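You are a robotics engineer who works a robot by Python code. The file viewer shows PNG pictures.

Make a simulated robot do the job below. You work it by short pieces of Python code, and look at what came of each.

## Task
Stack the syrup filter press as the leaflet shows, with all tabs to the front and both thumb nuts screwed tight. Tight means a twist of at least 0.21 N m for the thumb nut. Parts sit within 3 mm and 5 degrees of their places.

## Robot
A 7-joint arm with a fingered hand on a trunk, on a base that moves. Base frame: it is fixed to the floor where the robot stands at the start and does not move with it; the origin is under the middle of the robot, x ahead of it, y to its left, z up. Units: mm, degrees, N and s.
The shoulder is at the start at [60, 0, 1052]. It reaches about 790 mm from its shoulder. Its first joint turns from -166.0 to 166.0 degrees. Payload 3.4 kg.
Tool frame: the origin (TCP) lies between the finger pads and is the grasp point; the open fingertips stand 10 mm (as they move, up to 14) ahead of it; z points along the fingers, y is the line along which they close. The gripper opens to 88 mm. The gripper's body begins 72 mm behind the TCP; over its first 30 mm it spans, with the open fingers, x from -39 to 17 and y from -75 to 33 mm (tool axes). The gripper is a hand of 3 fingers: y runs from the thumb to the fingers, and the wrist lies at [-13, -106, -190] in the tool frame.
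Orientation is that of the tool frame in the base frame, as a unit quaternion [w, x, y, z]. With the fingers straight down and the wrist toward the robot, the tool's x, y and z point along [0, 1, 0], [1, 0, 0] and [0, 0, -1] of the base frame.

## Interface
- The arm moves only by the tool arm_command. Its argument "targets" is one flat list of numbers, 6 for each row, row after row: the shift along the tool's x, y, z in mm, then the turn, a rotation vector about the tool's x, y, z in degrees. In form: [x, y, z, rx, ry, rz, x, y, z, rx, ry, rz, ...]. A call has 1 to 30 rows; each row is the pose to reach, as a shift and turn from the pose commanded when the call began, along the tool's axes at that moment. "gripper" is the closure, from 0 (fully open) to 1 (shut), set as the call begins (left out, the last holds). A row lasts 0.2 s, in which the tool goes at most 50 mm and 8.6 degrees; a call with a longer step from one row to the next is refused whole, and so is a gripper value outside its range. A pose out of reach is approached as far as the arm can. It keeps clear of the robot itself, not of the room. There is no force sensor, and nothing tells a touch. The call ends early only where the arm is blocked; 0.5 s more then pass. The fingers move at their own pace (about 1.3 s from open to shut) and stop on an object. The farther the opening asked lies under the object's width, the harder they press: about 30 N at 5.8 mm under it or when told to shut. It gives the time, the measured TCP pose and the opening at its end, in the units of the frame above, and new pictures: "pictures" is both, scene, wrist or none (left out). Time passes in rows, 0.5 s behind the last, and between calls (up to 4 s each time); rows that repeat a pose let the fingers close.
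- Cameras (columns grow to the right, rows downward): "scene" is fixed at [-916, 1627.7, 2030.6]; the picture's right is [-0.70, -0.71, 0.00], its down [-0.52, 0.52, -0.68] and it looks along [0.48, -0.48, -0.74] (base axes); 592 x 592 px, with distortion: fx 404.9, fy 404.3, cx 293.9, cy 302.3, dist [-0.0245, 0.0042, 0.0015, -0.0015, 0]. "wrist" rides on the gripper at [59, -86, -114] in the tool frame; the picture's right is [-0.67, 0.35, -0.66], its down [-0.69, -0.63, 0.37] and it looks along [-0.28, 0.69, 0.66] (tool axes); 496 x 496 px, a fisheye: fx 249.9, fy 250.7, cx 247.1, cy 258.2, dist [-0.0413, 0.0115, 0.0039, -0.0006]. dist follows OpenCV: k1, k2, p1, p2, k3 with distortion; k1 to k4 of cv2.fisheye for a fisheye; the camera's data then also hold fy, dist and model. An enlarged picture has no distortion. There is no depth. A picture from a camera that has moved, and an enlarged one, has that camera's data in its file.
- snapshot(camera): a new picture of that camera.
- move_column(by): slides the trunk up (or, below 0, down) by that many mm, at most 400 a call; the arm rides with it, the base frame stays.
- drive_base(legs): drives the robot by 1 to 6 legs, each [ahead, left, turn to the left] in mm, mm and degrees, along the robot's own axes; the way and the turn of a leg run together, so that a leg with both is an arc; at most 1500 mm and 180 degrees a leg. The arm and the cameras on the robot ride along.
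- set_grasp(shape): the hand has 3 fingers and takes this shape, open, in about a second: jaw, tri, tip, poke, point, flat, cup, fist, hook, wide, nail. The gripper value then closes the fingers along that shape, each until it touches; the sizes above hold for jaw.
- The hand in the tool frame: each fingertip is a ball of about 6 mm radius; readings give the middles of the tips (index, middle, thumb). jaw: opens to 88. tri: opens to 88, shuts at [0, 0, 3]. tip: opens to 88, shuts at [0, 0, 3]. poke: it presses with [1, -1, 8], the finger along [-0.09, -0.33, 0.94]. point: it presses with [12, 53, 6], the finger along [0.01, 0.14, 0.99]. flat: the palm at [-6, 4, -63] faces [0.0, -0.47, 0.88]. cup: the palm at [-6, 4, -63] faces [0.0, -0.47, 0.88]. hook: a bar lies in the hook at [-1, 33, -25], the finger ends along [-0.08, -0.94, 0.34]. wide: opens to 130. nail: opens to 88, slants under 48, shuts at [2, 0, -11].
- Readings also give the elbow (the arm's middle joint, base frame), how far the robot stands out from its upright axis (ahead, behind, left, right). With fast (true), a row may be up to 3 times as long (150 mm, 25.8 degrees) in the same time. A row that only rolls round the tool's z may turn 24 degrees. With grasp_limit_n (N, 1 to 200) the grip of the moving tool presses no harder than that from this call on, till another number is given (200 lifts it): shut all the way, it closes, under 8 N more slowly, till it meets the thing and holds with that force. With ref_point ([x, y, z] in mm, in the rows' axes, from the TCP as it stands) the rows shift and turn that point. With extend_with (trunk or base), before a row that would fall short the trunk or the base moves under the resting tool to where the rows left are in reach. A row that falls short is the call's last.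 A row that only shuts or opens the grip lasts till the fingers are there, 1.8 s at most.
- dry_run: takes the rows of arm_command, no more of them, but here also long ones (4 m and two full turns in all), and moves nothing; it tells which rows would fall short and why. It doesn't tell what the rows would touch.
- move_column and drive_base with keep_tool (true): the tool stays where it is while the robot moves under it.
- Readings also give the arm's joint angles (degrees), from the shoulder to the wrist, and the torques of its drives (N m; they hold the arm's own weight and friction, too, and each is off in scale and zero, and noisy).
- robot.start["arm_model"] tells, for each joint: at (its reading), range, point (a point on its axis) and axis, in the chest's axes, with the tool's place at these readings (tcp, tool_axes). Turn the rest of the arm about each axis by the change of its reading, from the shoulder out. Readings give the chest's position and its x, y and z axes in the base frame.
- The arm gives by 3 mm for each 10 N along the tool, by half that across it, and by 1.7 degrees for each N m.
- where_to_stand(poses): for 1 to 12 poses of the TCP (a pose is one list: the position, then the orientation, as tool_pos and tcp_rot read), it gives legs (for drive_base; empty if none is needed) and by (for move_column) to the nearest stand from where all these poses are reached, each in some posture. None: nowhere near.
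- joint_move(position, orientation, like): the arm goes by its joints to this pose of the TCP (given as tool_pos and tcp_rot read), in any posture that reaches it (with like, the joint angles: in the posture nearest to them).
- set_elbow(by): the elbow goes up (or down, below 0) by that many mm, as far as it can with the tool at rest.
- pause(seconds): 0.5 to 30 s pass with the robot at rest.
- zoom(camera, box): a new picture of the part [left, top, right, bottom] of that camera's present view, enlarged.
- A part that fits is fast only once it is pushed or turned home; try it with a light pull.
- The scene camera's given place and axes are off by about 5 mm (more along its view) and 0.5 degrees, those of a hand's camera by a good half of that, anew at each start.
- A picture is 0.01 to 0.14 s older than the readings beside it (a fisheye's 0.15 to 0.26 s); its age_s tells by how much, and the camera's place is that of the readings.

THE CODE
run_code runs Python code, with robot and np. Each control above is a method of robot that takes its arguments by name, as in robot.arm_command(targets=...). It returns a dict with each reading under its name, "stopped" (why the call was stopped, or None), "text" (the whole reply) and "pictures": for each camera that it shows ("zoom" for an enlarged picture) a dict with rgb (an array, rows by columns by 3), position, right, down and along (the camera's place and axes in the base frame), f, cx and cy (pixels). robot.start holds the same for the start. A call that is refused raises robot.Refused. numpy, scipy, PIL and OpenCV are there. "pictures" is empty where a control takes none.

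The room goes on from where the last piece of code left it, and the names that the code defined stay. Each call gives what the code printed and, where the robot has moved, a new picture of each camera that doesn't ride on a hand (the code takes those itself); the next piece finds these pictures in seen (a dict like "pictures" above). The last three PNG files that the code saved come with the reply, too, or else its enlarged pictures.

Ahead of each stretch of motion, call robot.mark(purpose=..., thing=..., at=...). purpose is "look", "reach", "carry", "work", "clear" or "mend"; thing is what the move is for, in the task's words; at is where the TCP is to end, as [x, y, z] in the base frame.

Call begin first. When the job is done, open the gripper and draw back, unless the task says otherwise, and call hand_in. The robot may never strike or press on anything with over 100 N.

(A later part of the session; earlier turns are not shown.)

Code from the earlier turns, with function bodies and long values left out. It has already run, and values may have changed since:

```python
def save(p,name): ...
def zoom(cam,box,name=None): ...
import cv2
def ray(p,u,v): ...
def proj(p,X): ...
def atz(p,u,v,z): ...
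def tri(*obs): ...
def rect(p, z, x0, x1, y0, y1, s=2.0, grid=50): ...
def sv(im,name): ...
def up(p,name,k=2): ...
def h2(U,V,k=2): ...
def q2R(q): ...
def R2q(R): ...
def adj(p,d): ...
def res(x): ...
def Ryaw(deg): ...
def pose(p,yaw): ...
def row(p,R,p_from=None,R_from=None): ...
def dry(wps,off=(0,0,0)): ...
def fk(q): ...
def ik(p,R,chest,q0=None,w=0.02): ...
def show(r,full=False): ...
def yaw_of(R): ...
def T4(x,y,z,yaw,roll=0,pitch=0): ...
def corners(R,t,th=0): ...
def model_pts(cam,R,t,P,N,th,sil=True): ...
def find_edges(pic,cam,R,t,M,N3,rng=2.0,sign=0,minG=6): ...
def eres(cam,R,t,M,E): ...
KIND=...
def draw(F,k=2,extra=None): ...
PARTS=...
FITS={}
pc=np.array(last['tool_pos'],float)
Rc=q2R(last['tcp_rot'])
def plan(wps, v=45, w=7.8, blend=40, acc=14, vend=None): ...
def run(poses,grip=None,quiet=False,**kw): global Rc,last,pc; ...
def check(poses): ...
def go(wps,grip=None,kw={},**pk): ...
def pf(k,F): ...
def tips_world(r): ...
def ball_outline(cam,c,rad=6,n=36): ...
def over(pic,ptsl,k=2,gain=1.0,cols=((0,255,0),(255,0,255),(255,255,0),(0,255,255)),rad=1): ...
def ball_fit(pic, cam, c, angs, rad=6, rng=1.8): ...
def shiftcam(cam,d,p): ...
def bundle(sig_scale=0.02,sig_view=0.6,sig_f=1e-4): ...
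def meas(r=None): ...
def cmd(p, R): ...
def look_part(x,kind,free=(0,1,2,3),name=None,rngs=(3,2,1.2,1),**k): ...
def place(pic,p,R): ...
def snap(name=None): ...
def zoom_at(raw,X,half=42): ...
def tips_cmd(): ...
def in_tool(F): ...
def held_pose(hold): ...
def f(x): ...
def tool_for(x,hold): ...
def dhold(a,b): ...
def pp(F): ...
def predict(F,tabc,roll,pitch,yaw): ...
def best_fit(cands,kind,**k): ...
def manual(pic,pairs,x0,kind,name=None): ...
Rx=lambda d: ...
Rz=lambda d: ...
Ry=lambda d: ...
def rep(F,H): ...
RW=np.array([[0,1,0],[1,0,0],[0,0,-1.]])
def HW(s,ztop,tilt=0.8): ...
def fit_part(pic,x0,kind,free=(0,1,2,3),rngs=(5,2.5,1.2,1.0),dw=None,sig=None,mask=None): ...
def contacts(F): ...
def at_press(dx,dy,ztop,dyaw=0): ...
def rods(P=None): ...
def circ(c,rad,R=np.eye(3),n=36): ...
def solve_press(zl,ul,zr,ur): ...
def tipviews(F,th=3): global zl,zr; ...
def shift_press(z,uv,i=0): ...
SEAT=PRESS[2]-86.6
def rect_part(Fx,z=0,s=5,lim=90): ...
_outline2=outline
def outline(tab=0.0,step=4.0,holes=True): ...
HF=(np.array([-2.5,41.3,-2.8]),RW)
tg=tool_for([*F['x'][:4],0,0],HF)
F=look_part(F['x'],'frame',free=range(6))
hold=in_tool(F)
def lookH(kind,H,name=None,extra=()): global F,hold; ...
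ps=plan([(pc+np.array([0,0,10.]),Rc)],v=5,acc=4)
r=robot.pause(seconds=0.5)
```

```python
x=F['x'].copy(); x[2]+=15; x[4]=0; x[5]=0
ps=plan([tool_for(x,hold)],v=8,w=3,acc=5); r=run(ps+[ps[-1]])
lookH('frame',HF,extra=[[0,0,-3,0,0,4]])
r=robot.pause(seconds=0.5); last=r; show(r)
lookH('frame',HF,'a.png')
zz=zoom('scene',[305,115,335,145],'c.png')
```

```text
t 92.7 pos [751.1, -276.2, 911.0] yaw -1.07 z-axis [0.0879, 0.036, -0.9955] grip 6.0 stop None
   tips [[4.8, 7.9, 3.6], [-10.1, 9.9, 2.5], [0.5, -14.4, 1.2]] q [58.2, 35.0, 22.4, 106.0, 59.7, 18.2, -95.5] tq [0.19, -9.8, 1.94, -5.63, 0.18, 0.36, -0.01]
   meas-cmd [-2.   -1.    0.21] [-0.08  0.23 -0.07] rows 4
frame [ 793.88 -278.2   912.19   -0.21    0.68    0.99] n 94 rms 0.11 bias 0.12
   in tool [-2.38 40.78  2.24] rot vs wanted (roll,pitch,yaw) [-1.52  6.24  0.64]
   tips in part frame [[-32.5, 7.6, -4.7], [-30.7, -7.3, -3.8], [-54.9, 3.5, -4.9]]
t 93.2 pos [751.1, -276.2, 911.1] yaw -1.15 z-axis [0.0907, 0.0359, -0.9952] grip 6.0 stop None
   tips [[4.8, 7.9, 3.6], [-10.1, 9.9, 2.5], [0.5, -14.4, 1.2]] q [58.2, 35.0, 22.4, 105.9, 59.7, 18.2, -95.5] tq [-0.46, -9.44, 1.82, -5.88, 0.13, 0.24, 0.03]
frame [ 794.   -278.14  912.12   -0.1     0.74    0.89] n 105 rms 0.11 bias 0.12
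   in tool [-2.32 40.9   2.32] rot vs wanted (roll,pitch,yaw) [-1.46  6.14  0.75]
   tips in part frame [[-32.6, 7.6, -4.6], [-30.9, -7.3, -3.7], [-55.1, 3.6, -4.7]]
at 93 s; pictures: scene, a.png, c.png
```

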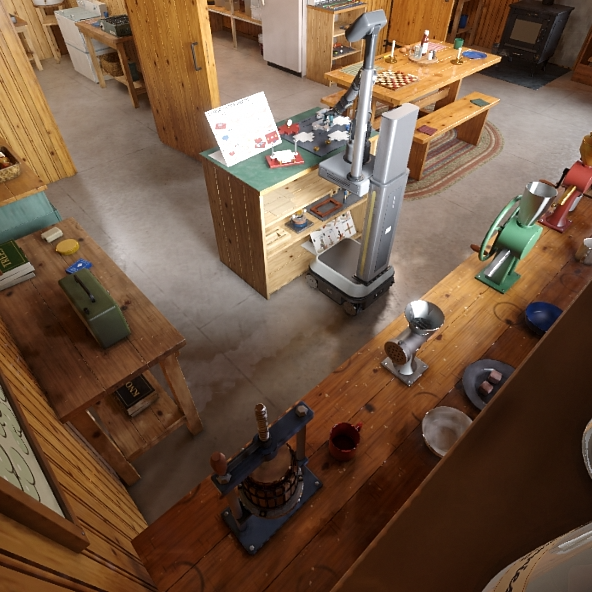

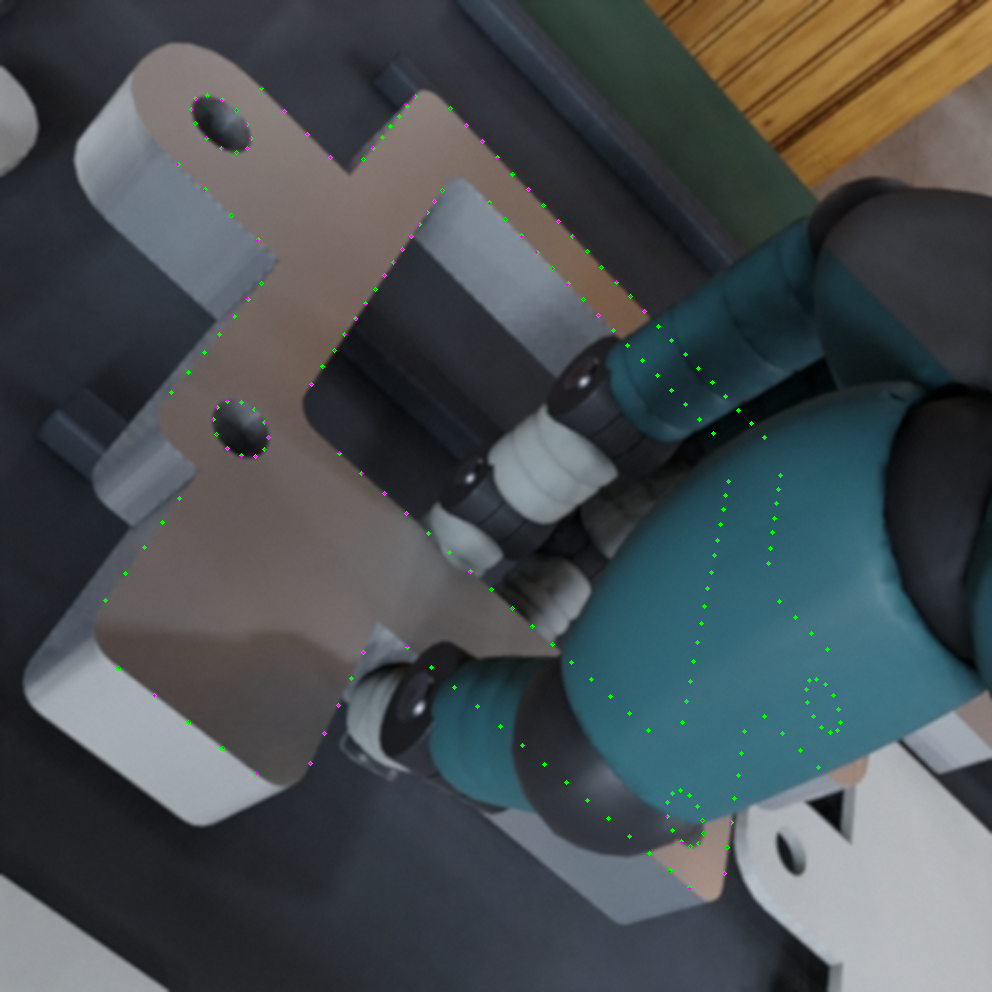

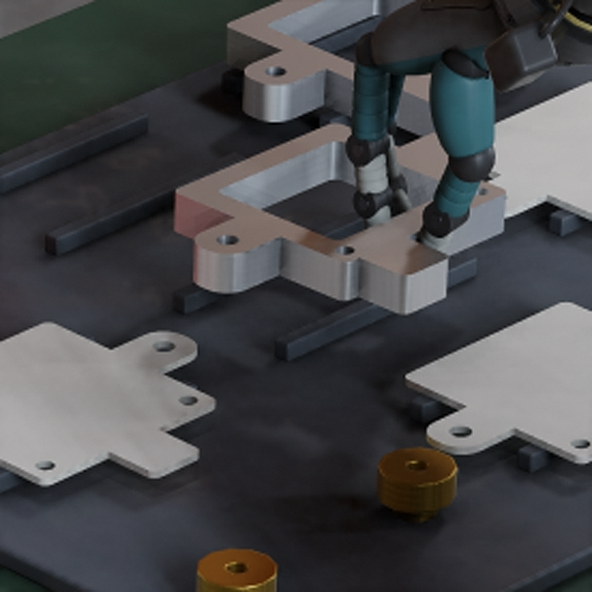

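```python
PRESS=np.array([683.6,159.4,980.6,-27.7])
tg=tool_for(at_press(0,0,PRESS[2]+16+19),hold); x0=held_pose(hold)
wa_=tool_for([x0[0]-10,x0[1]+20,1000,x0[3]-3,0,0],hold); wb_=tool_for(at_press(0,-110,PRESS[2]+16+28,5),hold)
ps=plan([wa_,wb_,tg],v=42,acc=10,blend=60); ps+=[ps[-1]]; print(len(ps))
print(dry([tg,(tg[0]-[0,0,100],tg[1])])['text'])
if check(ps):
    r=run(ps); lookH('frame',HF,'a.png',extra=[[0,0,-2,0,0,2],[0,2,0,3,0,0],[0,-2,0,-3,0,0]])
    raw=F['raw']; RD=rods(); zl=zoom_at(raw,RD[:1],half=22); sv(over(zl,[proj(zl,circ(RD[0],3))],gain=1.2),'b.png')
    zz=zoom('scene',[265,128,305,168],'c.png')
```

```text
18
every row is in reach
fingertips at the last pose, as now bent (base frame): [[658.0, 180.0, 911.0], [653.0, 166.0, 912.0], [636.0, 187.0, 911.0]]
would fall short: row 9, 10, 11, 12, 13 (row 9: joint 4 at its end (1 is at the shoulder); short by 15.0 mm and 1.0 degrees; another posture of the arm reaches the last pose; with extend_with the robot looks for a place from which the rows are in reach)
fingertips at the last pose, as now bent (base frame): [[658.0, 180.0, 1011.0], [653.0, 166.0, 1012.0], [637.0, 186.0, 1011.0]]
at 93 s; pictures: scene
```

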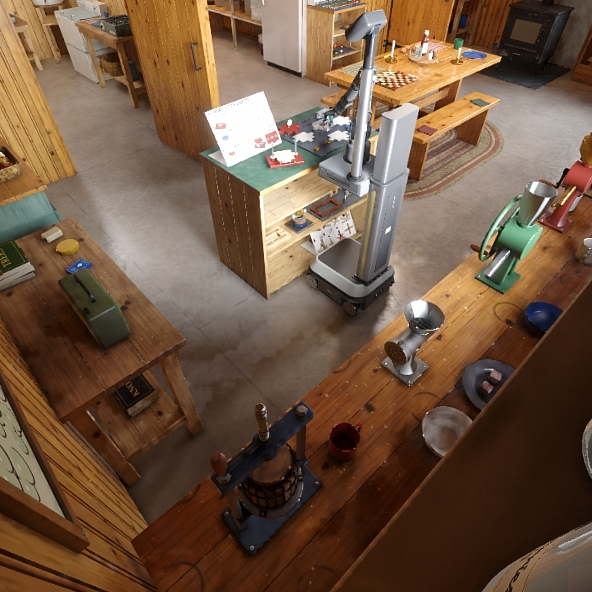

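```python
wa_=tool_for([x0[0],x0[1]+25,1000,x0[3]-2,0,0],hold); wb_=tool_for([745,10,PRESS[2]+16+28,-19,0,0],hold)
ps=plan([wa_,wb_,tg],v=42,acc=10,blend=70); ps+=[ps[-1]]; print(len(ps))
if check(ps):
    r=run(ps); lookH('frame',HF,'a.png',extra=[[0,0,-2,0,0,2],[0,2,0,3,0,0],[0,-2,0,-3,0,0]])
    raw=F['raw']; RD=rods(); zl=zoom_at(raw,RD[:1],half=22); sv(over(zl,[proj(zl,circ(RD[0],3))],gain=1.2),'b.png')
    zz=zoom('scene',[265,128,305,168],'c.png')
```

```text
17
t 98.0 pos [647.7, 179.8, 1012.8] yaw -28.52 z-axis [0.1013, -0.0257, -0.9945] grip 6.3 stop None
   tips [[5.2, 8.8, 4.2], [-9.3, 9.6, 4.2], [0.5, -14.4, 1.2]] q [12.7, 20.8, 70.6, 119.7, -69.8, 69.9, 121.8] tq [0.08, -5.42, 1.92, -5.73, -0.62, 0.41, -0.03]
   meas-cmd [-1.03 -1.13 -0.79] [0.13 0.29 0.  ] rows 17
frame [ 683.36  159.06 1013.81  -28.4     0.14    2.51] n 105 rms 0.13 bias 0.12
   in tool [-2.78 40.66  4.08] rot vs wanted (roll,pitch,yaw) [-1.36  8.64  0.  ]
   tips in part frame [[-31.5, 8.0, -4.7], [-30.7, -6.5, -4.9], [-54.9, 3.3, -5.3]]
at 98 s; pictures: scene, a.png, b.png, c.png
```

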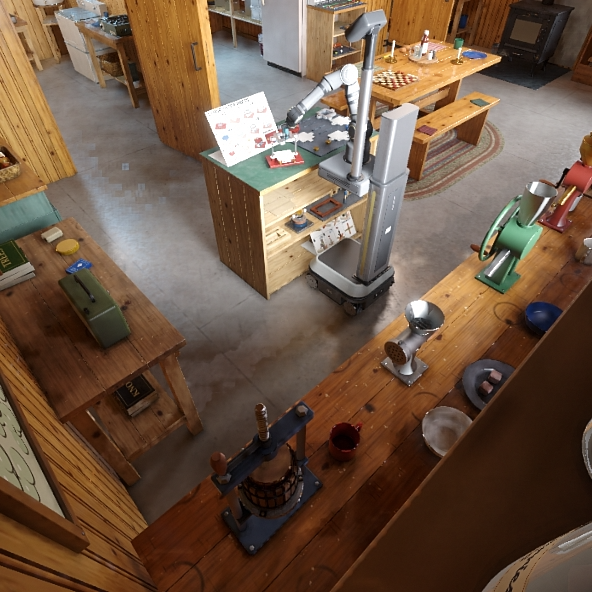

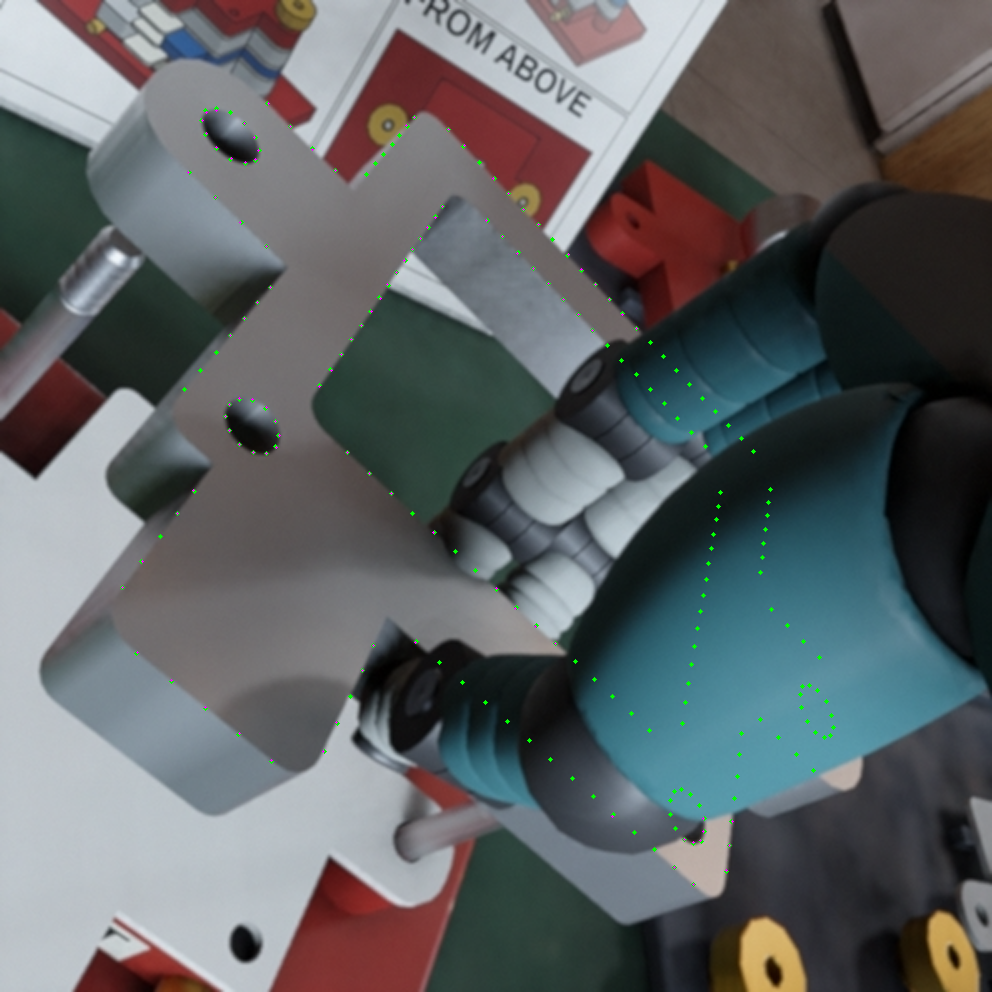

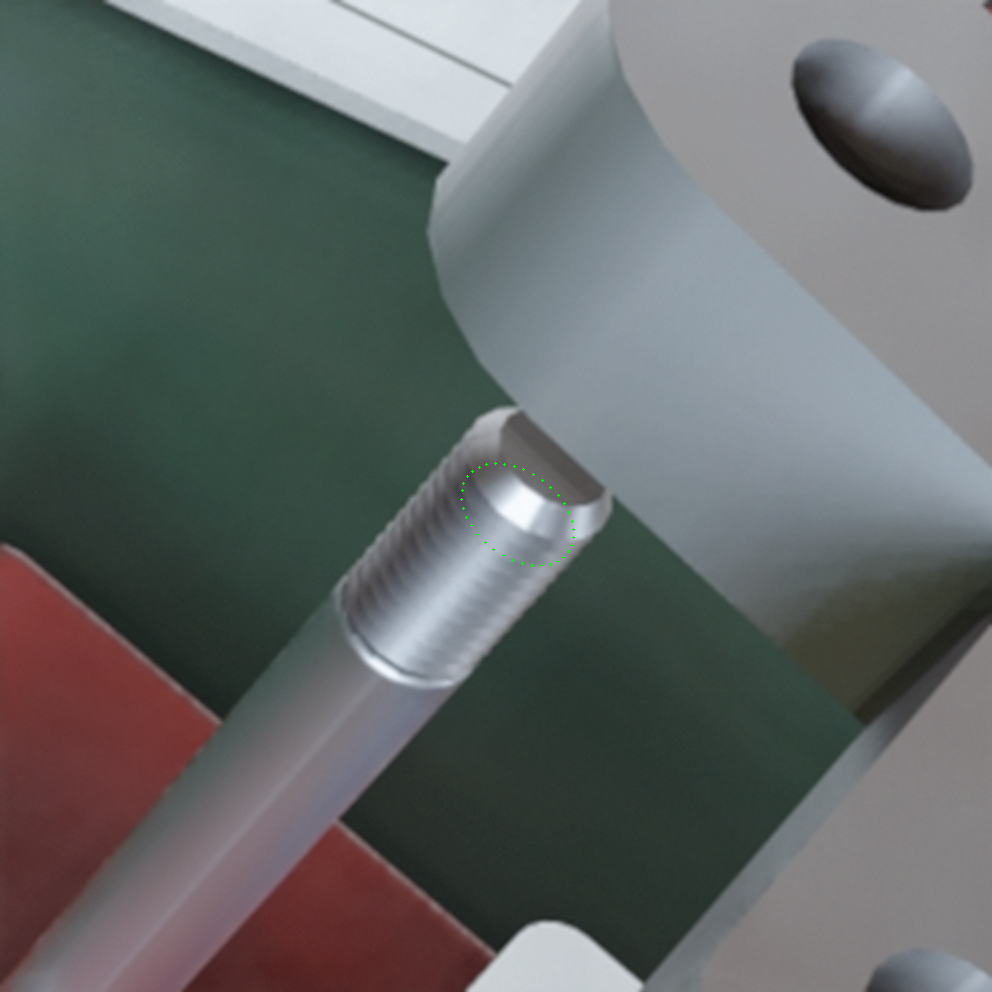

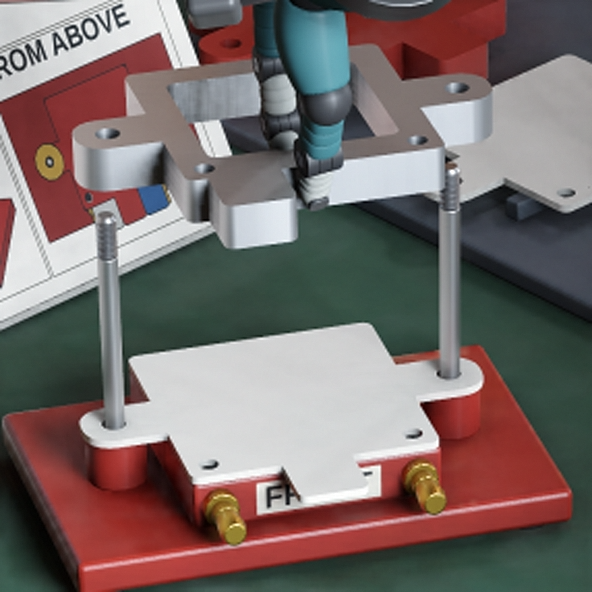

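```python
xs=[683.3,159.2,897.7,-27.8]
zs_=zoom_at(raw,corners(*T4(*xs))); G=fit_part(zs_,xs,'paper',rngs=(5,3,2,1.2,1)); pf('stack',G); G6=fit_part(zs_,G['x'],'paper',free=range(6),rngs=(1.5,1.2,1)); pf('stack6',G6); sv(draw(G),'a.png')
for zt_ in (G['x'][2]+83.6,G6['x'][2]+83.6): print('left tip',atz(zl,*h2(557,455),zt_))
R,t=T4(*G['x']); hs=[t+R@np.array([0,s*68,0]) for s in (1,-1)]; print(hs)
zb=[zoom_at(raw,np.array([h]),half=16) for h in hs]
sv(over(zb[0],[proj(zb[0],circ(hs[0],4.75)),proj(zb[0],circ(hs[0],4))],gain=1.0),'b.png'); sv(over(zb[1],[proj(zb[1],circ(hs[1],4.75)),proj(zb[1],circ(hs[1],4))],gain=1.0),'c.png')
```

```text
stack [687.03 159.11 898.49 -27.69   0.     0.  ] n 94 rms 0.10 bias 0.25
stack6 [687.08 159.03 898.42 -27.69  -0.02  -0.18] n 94 rms 0.09 bias 0.25
left tip [718.65 218.58 982.09]
left tip [718.71 218.55 982.02]
[array([718.63, 219.32, 898.49]), array([655.43,  98.9 , 898.49])]
at 98 s; pictures: a.png, b.png, c.png
```

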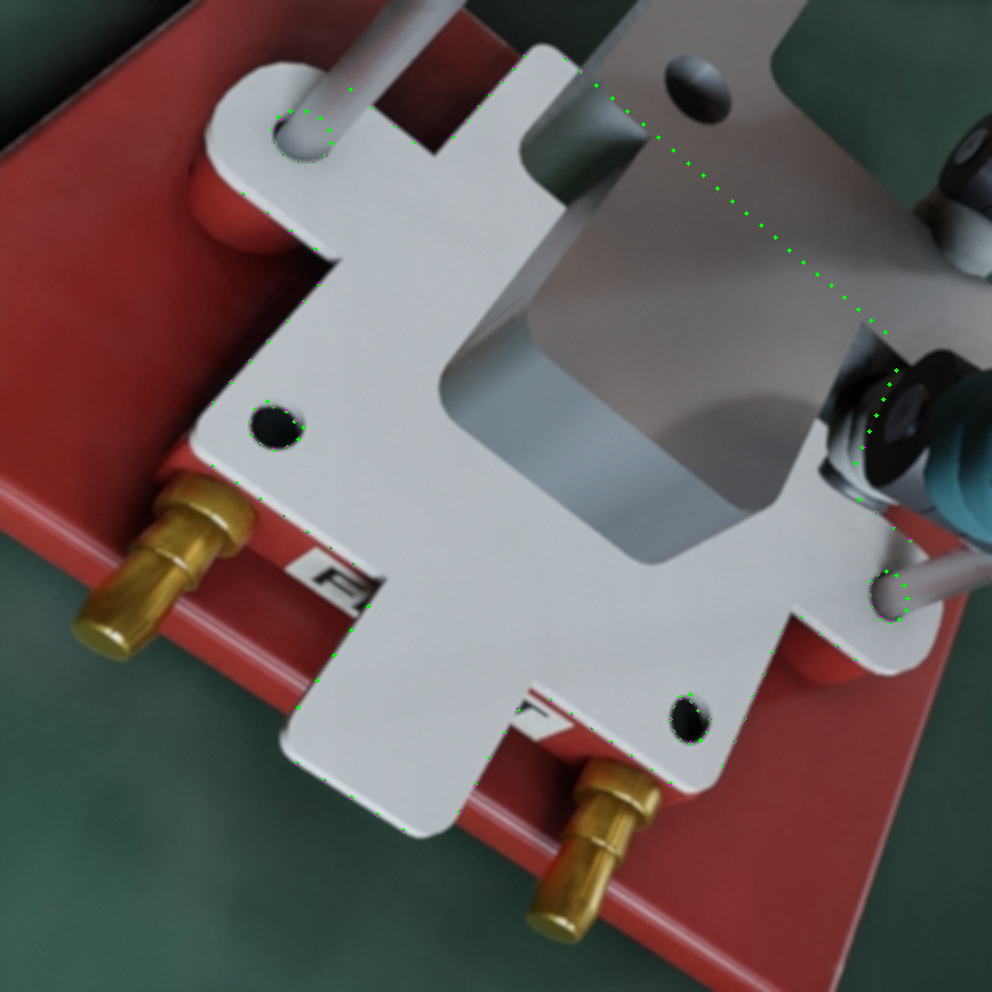

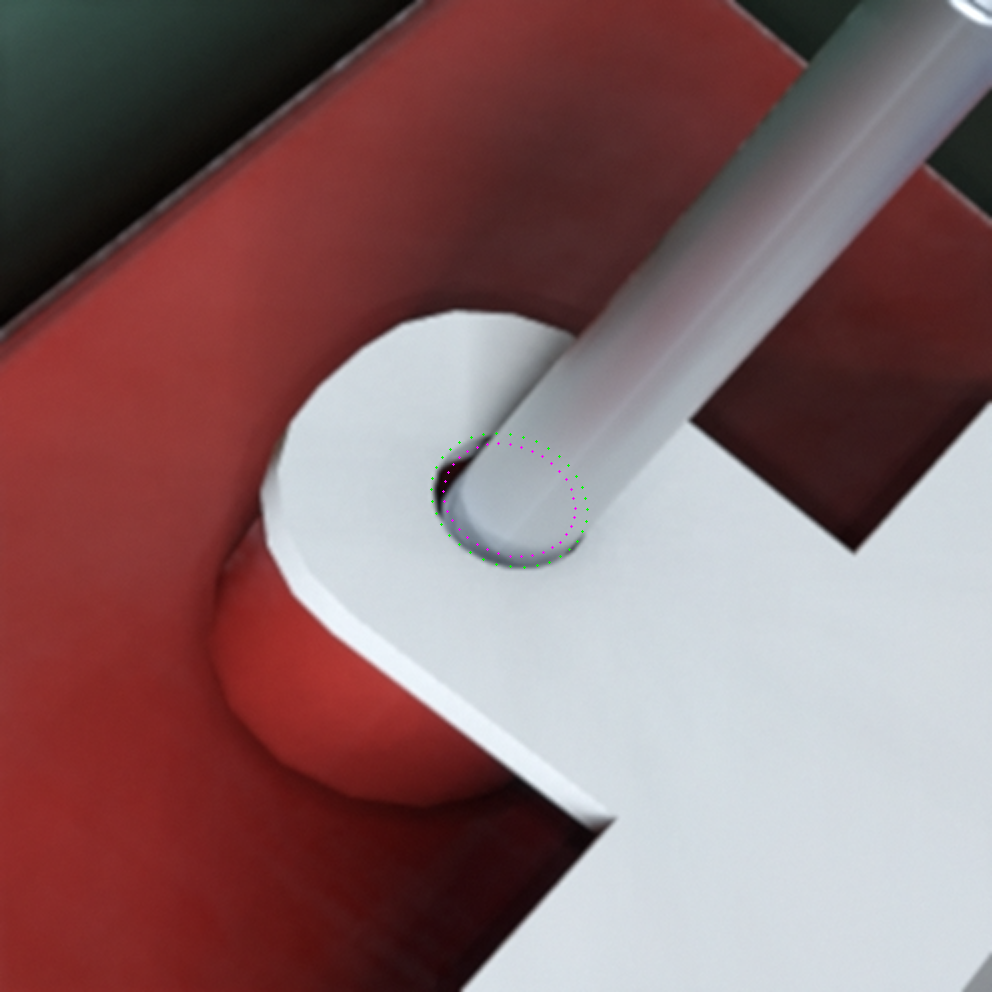

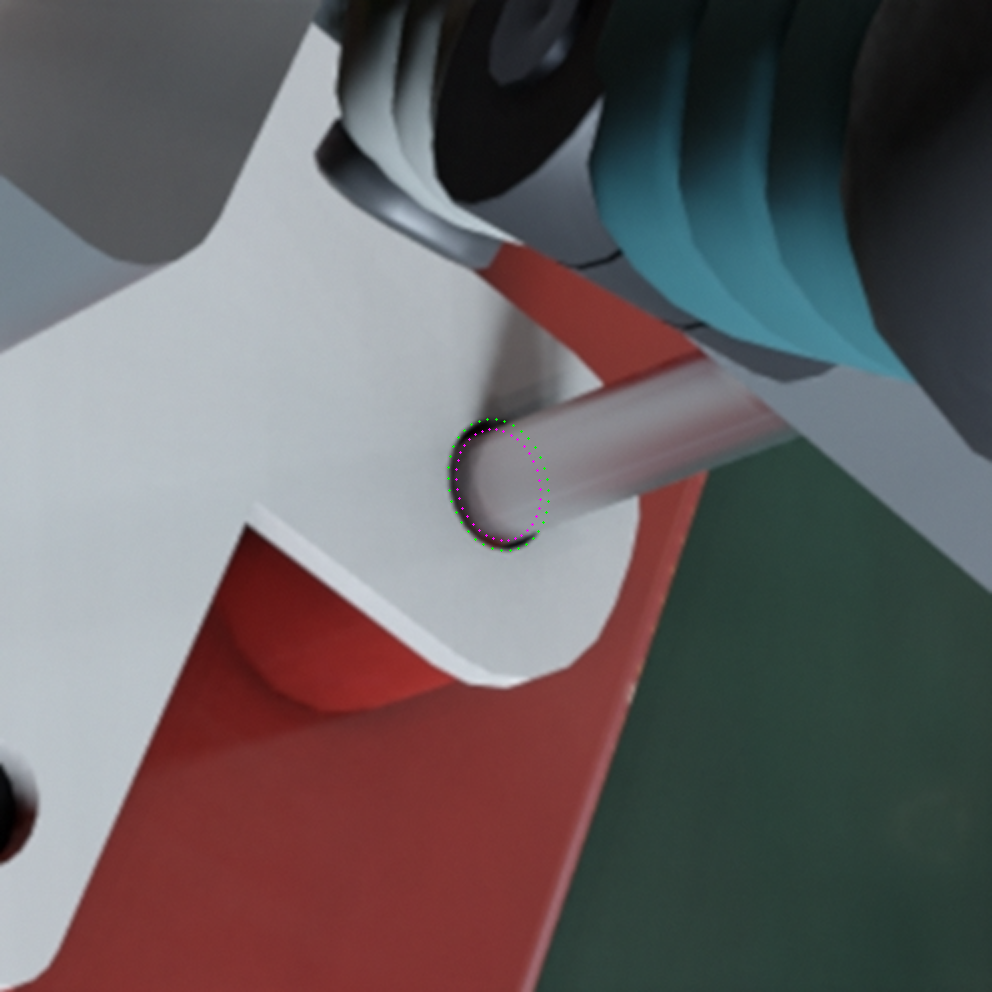

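```python
PRESS=np.array([687.0,158.45,982.1,-27.75])
x=at_press(0,0,PRESS[2]+16+3.0); x[5]=-0.6
p,R=tool_for(x,hold); print(p)
robot.mark(purpose='carry',thing='frame',at=[float(v) for v in p])
ps=plan([(p,R)],v=12); ps+=[ps[-1]]
assert check(ps); run(ps)
lookH('frame',HF,'c.png'); tipviews(F,16)
```

```text
[652.19 179.89 998.67]
t 98.8 pos [650.6, 178.0, 999.8] yaw -27.87 z-axis [0.1547, -0.0556, -0.9864] grip 6.2 stop None
   tips [[4.9, 7.3, 3.4], [-9.3, 9.6, 4.2], [0.5, -14.4, 1.2]] q [7.6, 23.4, 66.4, 121.3, -75.7, 71.6, 126.9] tq [-0.73, -5.37, 1.79, -5.91, -0.67, 0.71, 0.06]
   meas-cmd [-1.59 -1.89  1.13] [-0.1  -0.09 -0.02] rows 3
frame [ 687.09  158.47 1000.95  -27.6    -0.12   -0.55] n 102 rms 0.13 bias 0.12
   in tool [-2.73 40.7   4.25] rot vs wanted (roll,pitch,yaw) [-1.46  8.69  0.16]
   tips in part frame [[-33.1, 7.8, -4.0], [-30.8, -6.4, -4.8], [-54.9, 3.4, -5.2]]
   hole-rod in press axes [0.05 0.03 2.71]
   hole-rod in press axes [0.4  0.03 2.98]
at 99 s; pictures: scene, c.png, a.png, b.png
```

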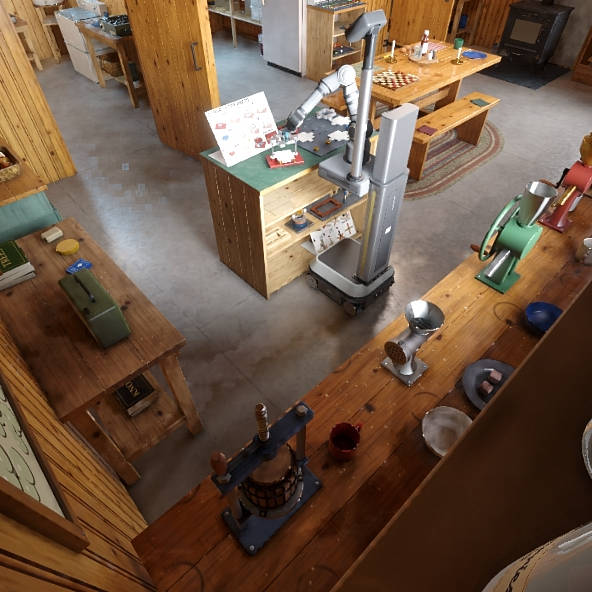

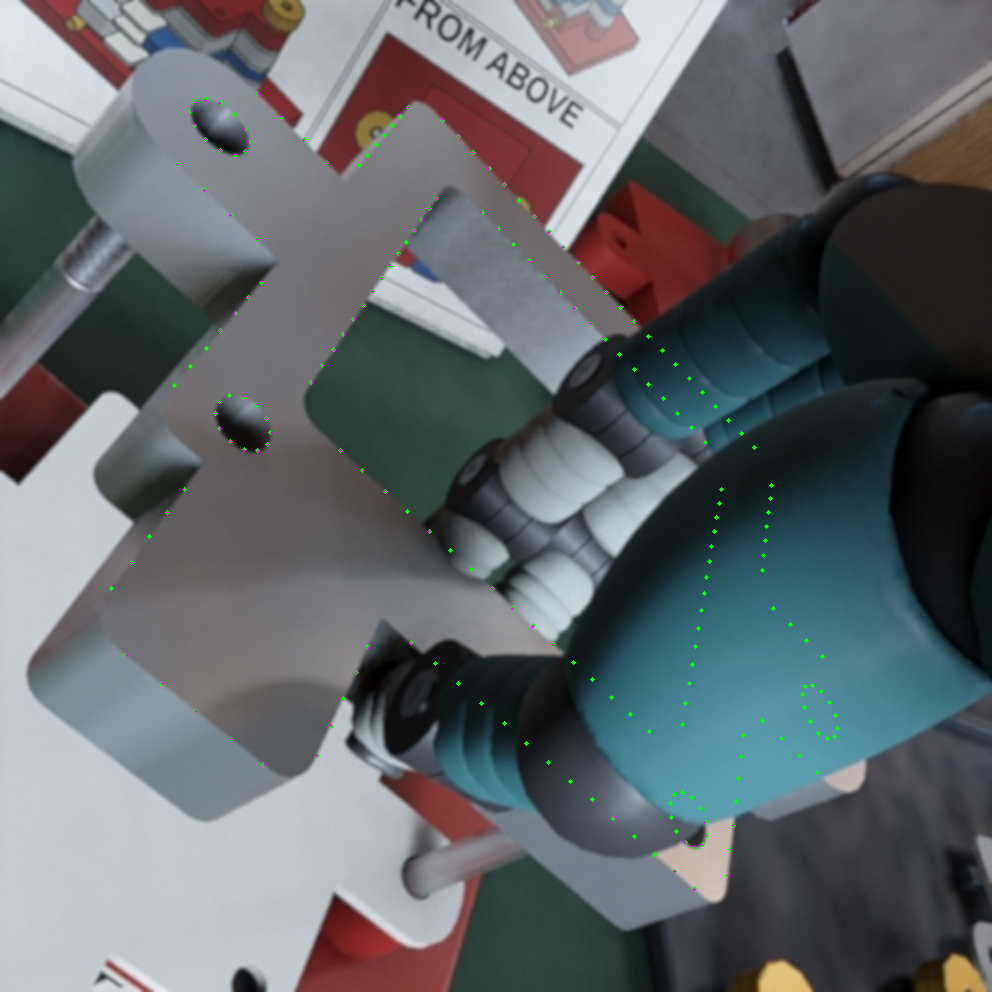

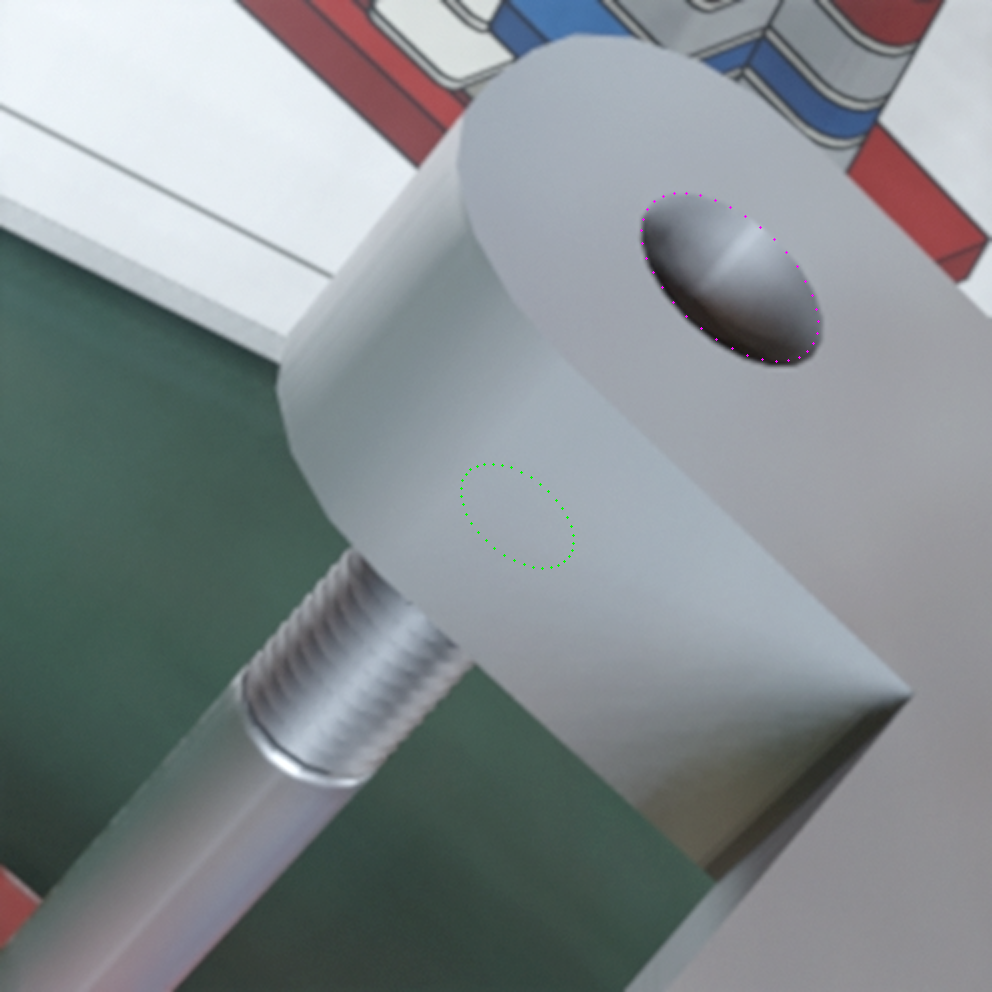

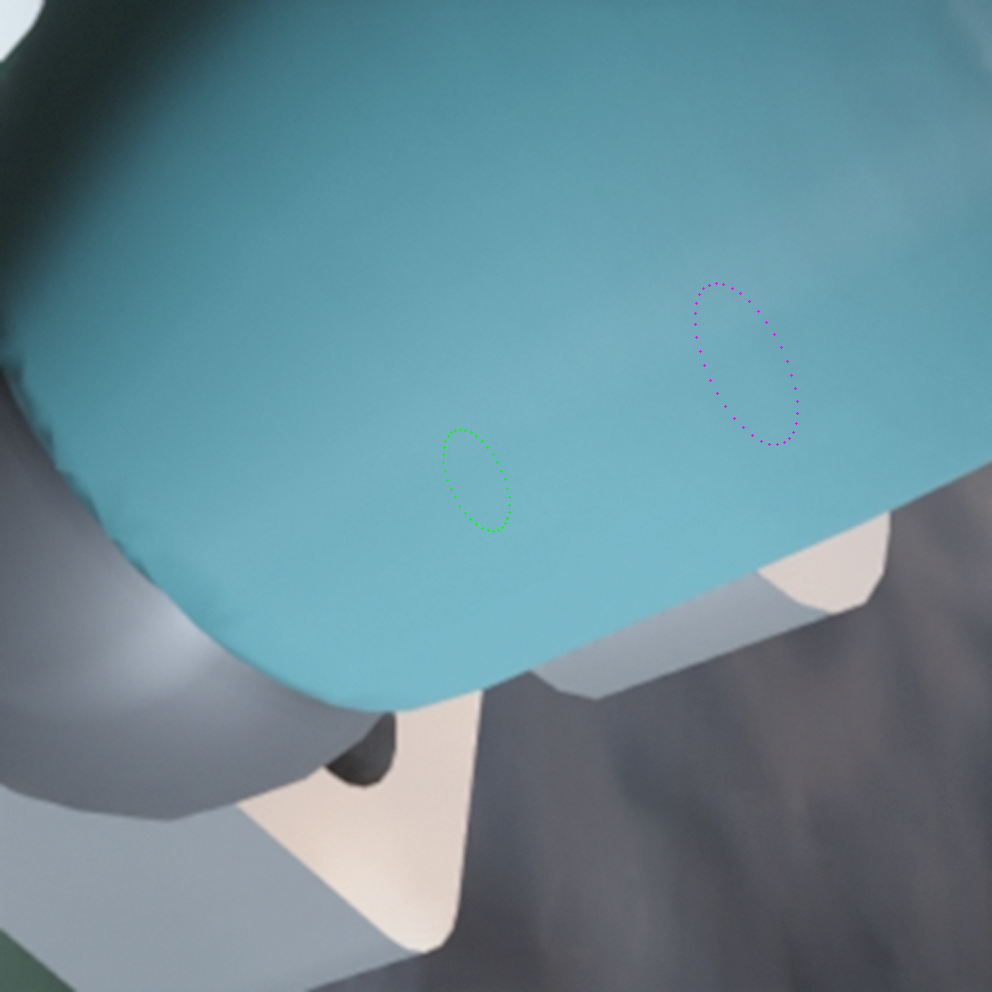

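```python
print(G['x'] if isinstance(G,dict) else G)
raw=F['raw']
def stackfit(raw,x0,kind,name=None,free=(0,1,2,3),mask=None,rngs=(4,2.5,1.5,1)):
    x0=list(x0)+[0]*(6-len(x0)); pic=zoom_at(raw,corners(*T4(*x0))); Gq=fit_part(pic,x0,kind,free=free,rngs=rngs,mask=mask); pf('stack '+kind,Gq)
    if name: sv(draw(Gq),name)
    return Gq
G2=stackfit(raw,[687.03,159.11,898.49,-27.69],'paper','c.png')
RD=rods()
z=zoom_at(raw,np.array([RD[0]-[0,0,10],RD[0]-[0,0,40]]),half=22)
sv(over(z,[proj(z,circ(RD[0]-[0,0,d],4)) for d in (14,15,30,45)],gain=1.3),'a.png')
z=zoom_at(raw,np.array([RD[1]-[0,0,50],RD[1]-[0,0,84]]),half=22)
sv(over(z,[proj(z,circ(RD[1]-[0,0,d],4)) for d in (50,65,83.6)],gain=1.3),'b.png')
```

```text
[687.03 159.11 898.49 -27.69   0.     0.  ]
stack paper [686.76 160.28 896.45 -27.7    0.     0.  ] n 93 rms 0.10 bias 0.25
at 99 s; pictures: c.png, a.png, b.png
```

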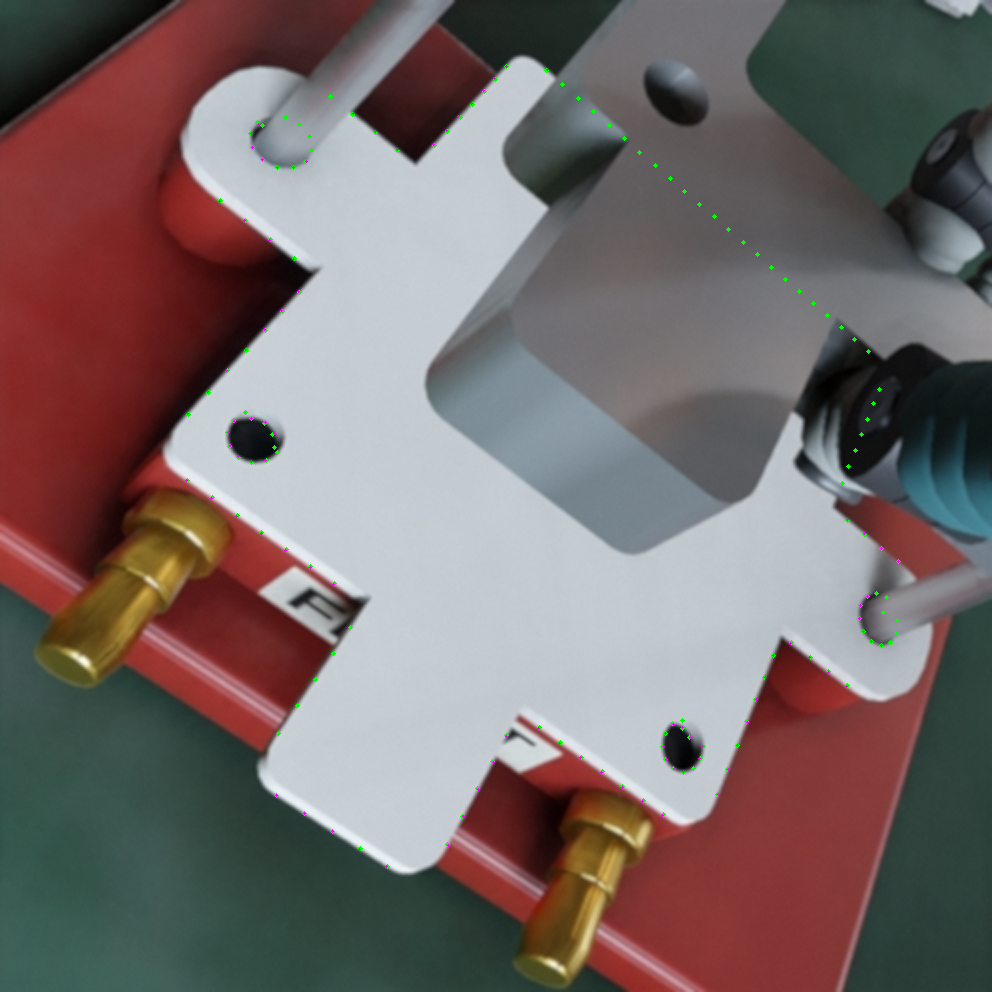

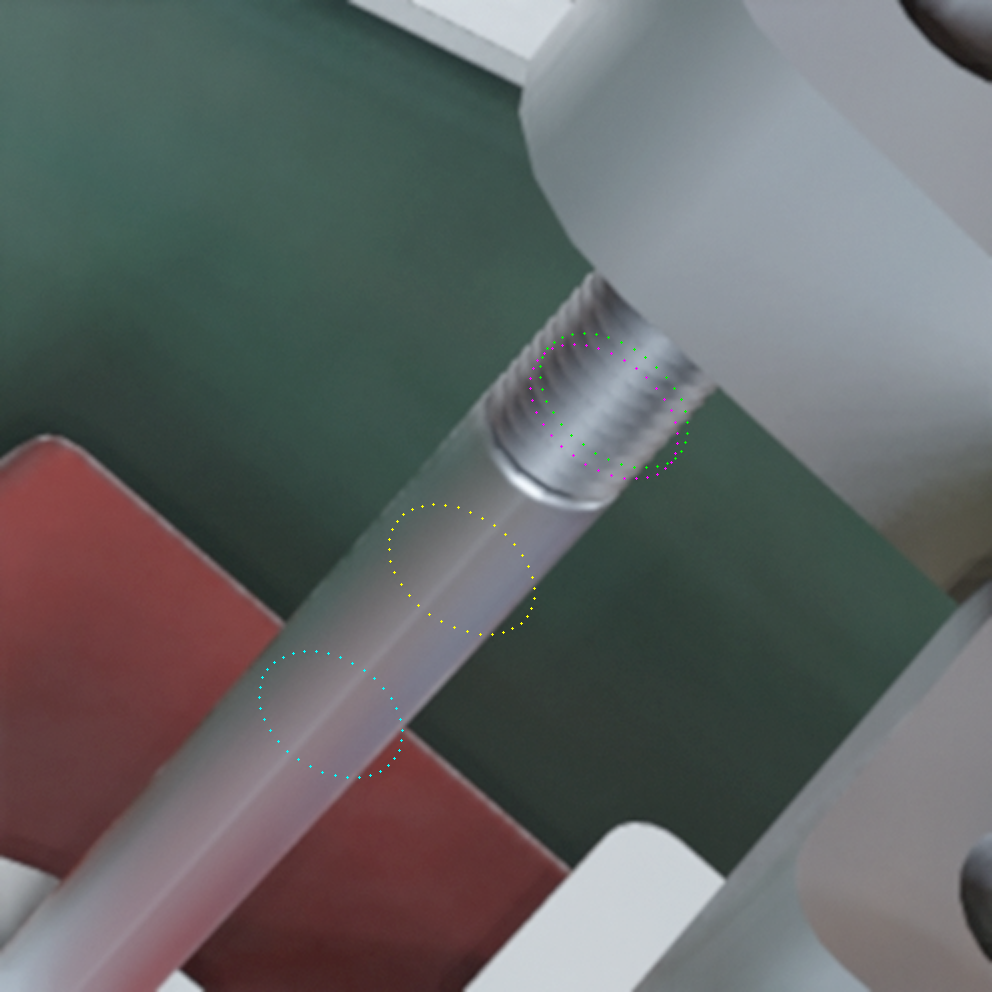

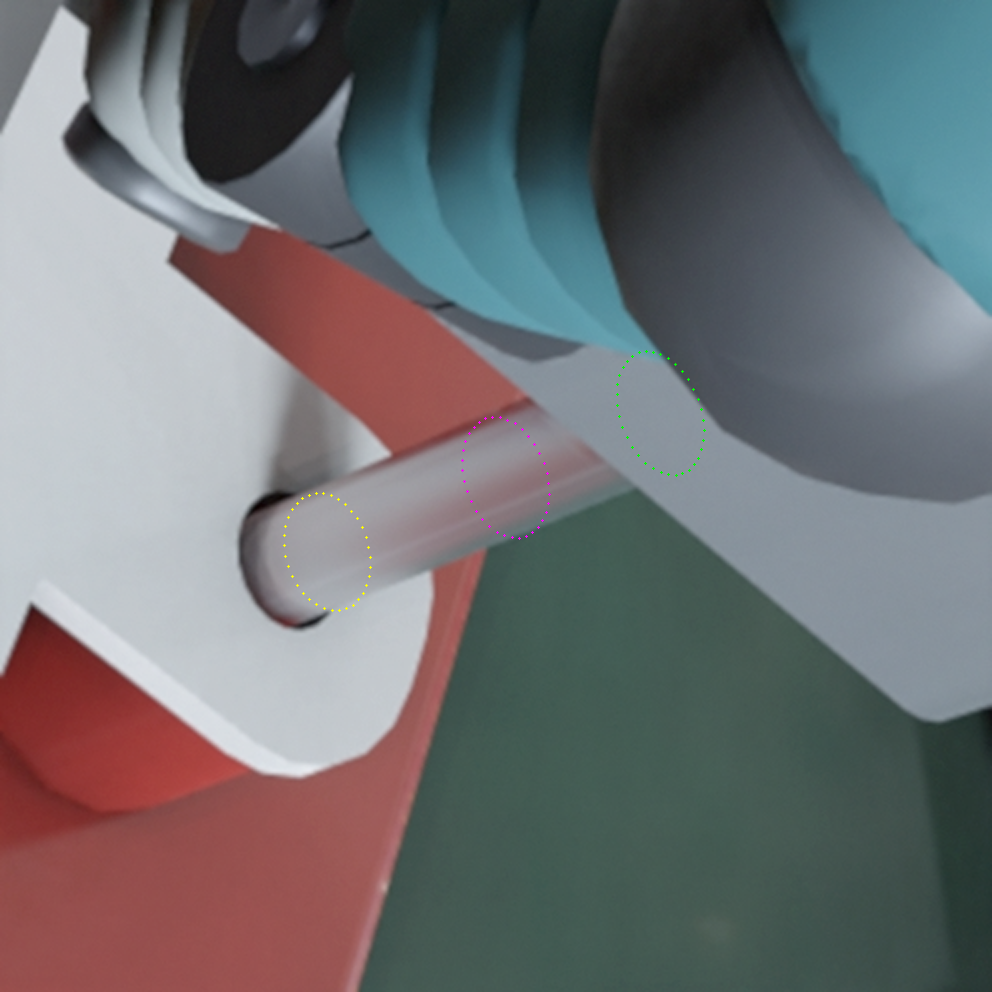

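```python
DP=PRESS[:3]-G['x'][:3]; print(DP)
PRESS[:3]=G2['x'][:3]+DP
x1=at_press(0,0,PRESS[2]+16+1.5); x1[5]=-0.4
x2=at_press(0,0,PRESS[2]+16-5); x2[5]=-0.4
p1,R1=tool_for(x1,hold); p2,R2=tool_for(x2,hold)
robot.mark(purpose='carry',thing='frame',at=[float(v) for v in p2])
ps=plan([(p1,R1),(p2,R2)],v=3.5,blend=1); ps+=[ps[-1]]
run(ps)
lookH('frame',HF,'c.png'); G2=stackfit(F['raw'],G2['x'],'paper'); PRESS[:3]=G2['x'][:3]+DP; tipviews(F,16)
```

```text
[-0.03 -0.66 83.61]
t 100.0 pos [650.5, 179.4, 990.0] yaw -27.87 z-axis [0.1547, -0.0556, -0.9864] grip 6.2 stop None
   tips [[4.9, 7.3, 3.4], [-9.3, 9.6, 4.2], [0.5, -14.4, 1.2]] q [5.8, 25.1, 64.8, 121.5, -77.3, 71.9, 128.7] tq [-0.41, -6.31, 2.26, -5.04, -0.55, 0.65, 0.04]
   meas-cmd [-1.38 -1.73  1.11] [-0.27 -0.17  0.13] rows 4
frame [686.67 159.62 991.09 -27.76   0.07  -0.41] n 101 rms 0.13 bias 0.12
   in tool [-2.74 40.65  4.21] rot vs wanted (roll,pitch,yaw) [-1.39  8.68  0.14]
   tips in part frame [[-33.1, 7.8, -4.0], [-30.7, -6.4, -4.8], [-54.9, 3.4, -5.3]]
stack paper [685.72 159.96 896.4  -27.92   0.     0.  ] n 93 rms 0.14 bias 0.25
   hole-rod in press axes [ 0.84  0.76 -4.84]
   hole-rod in press axes [ 0.81  0.76 -5.01]
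at 100 s; pictures: scene, c.png, a.png, b.png
```

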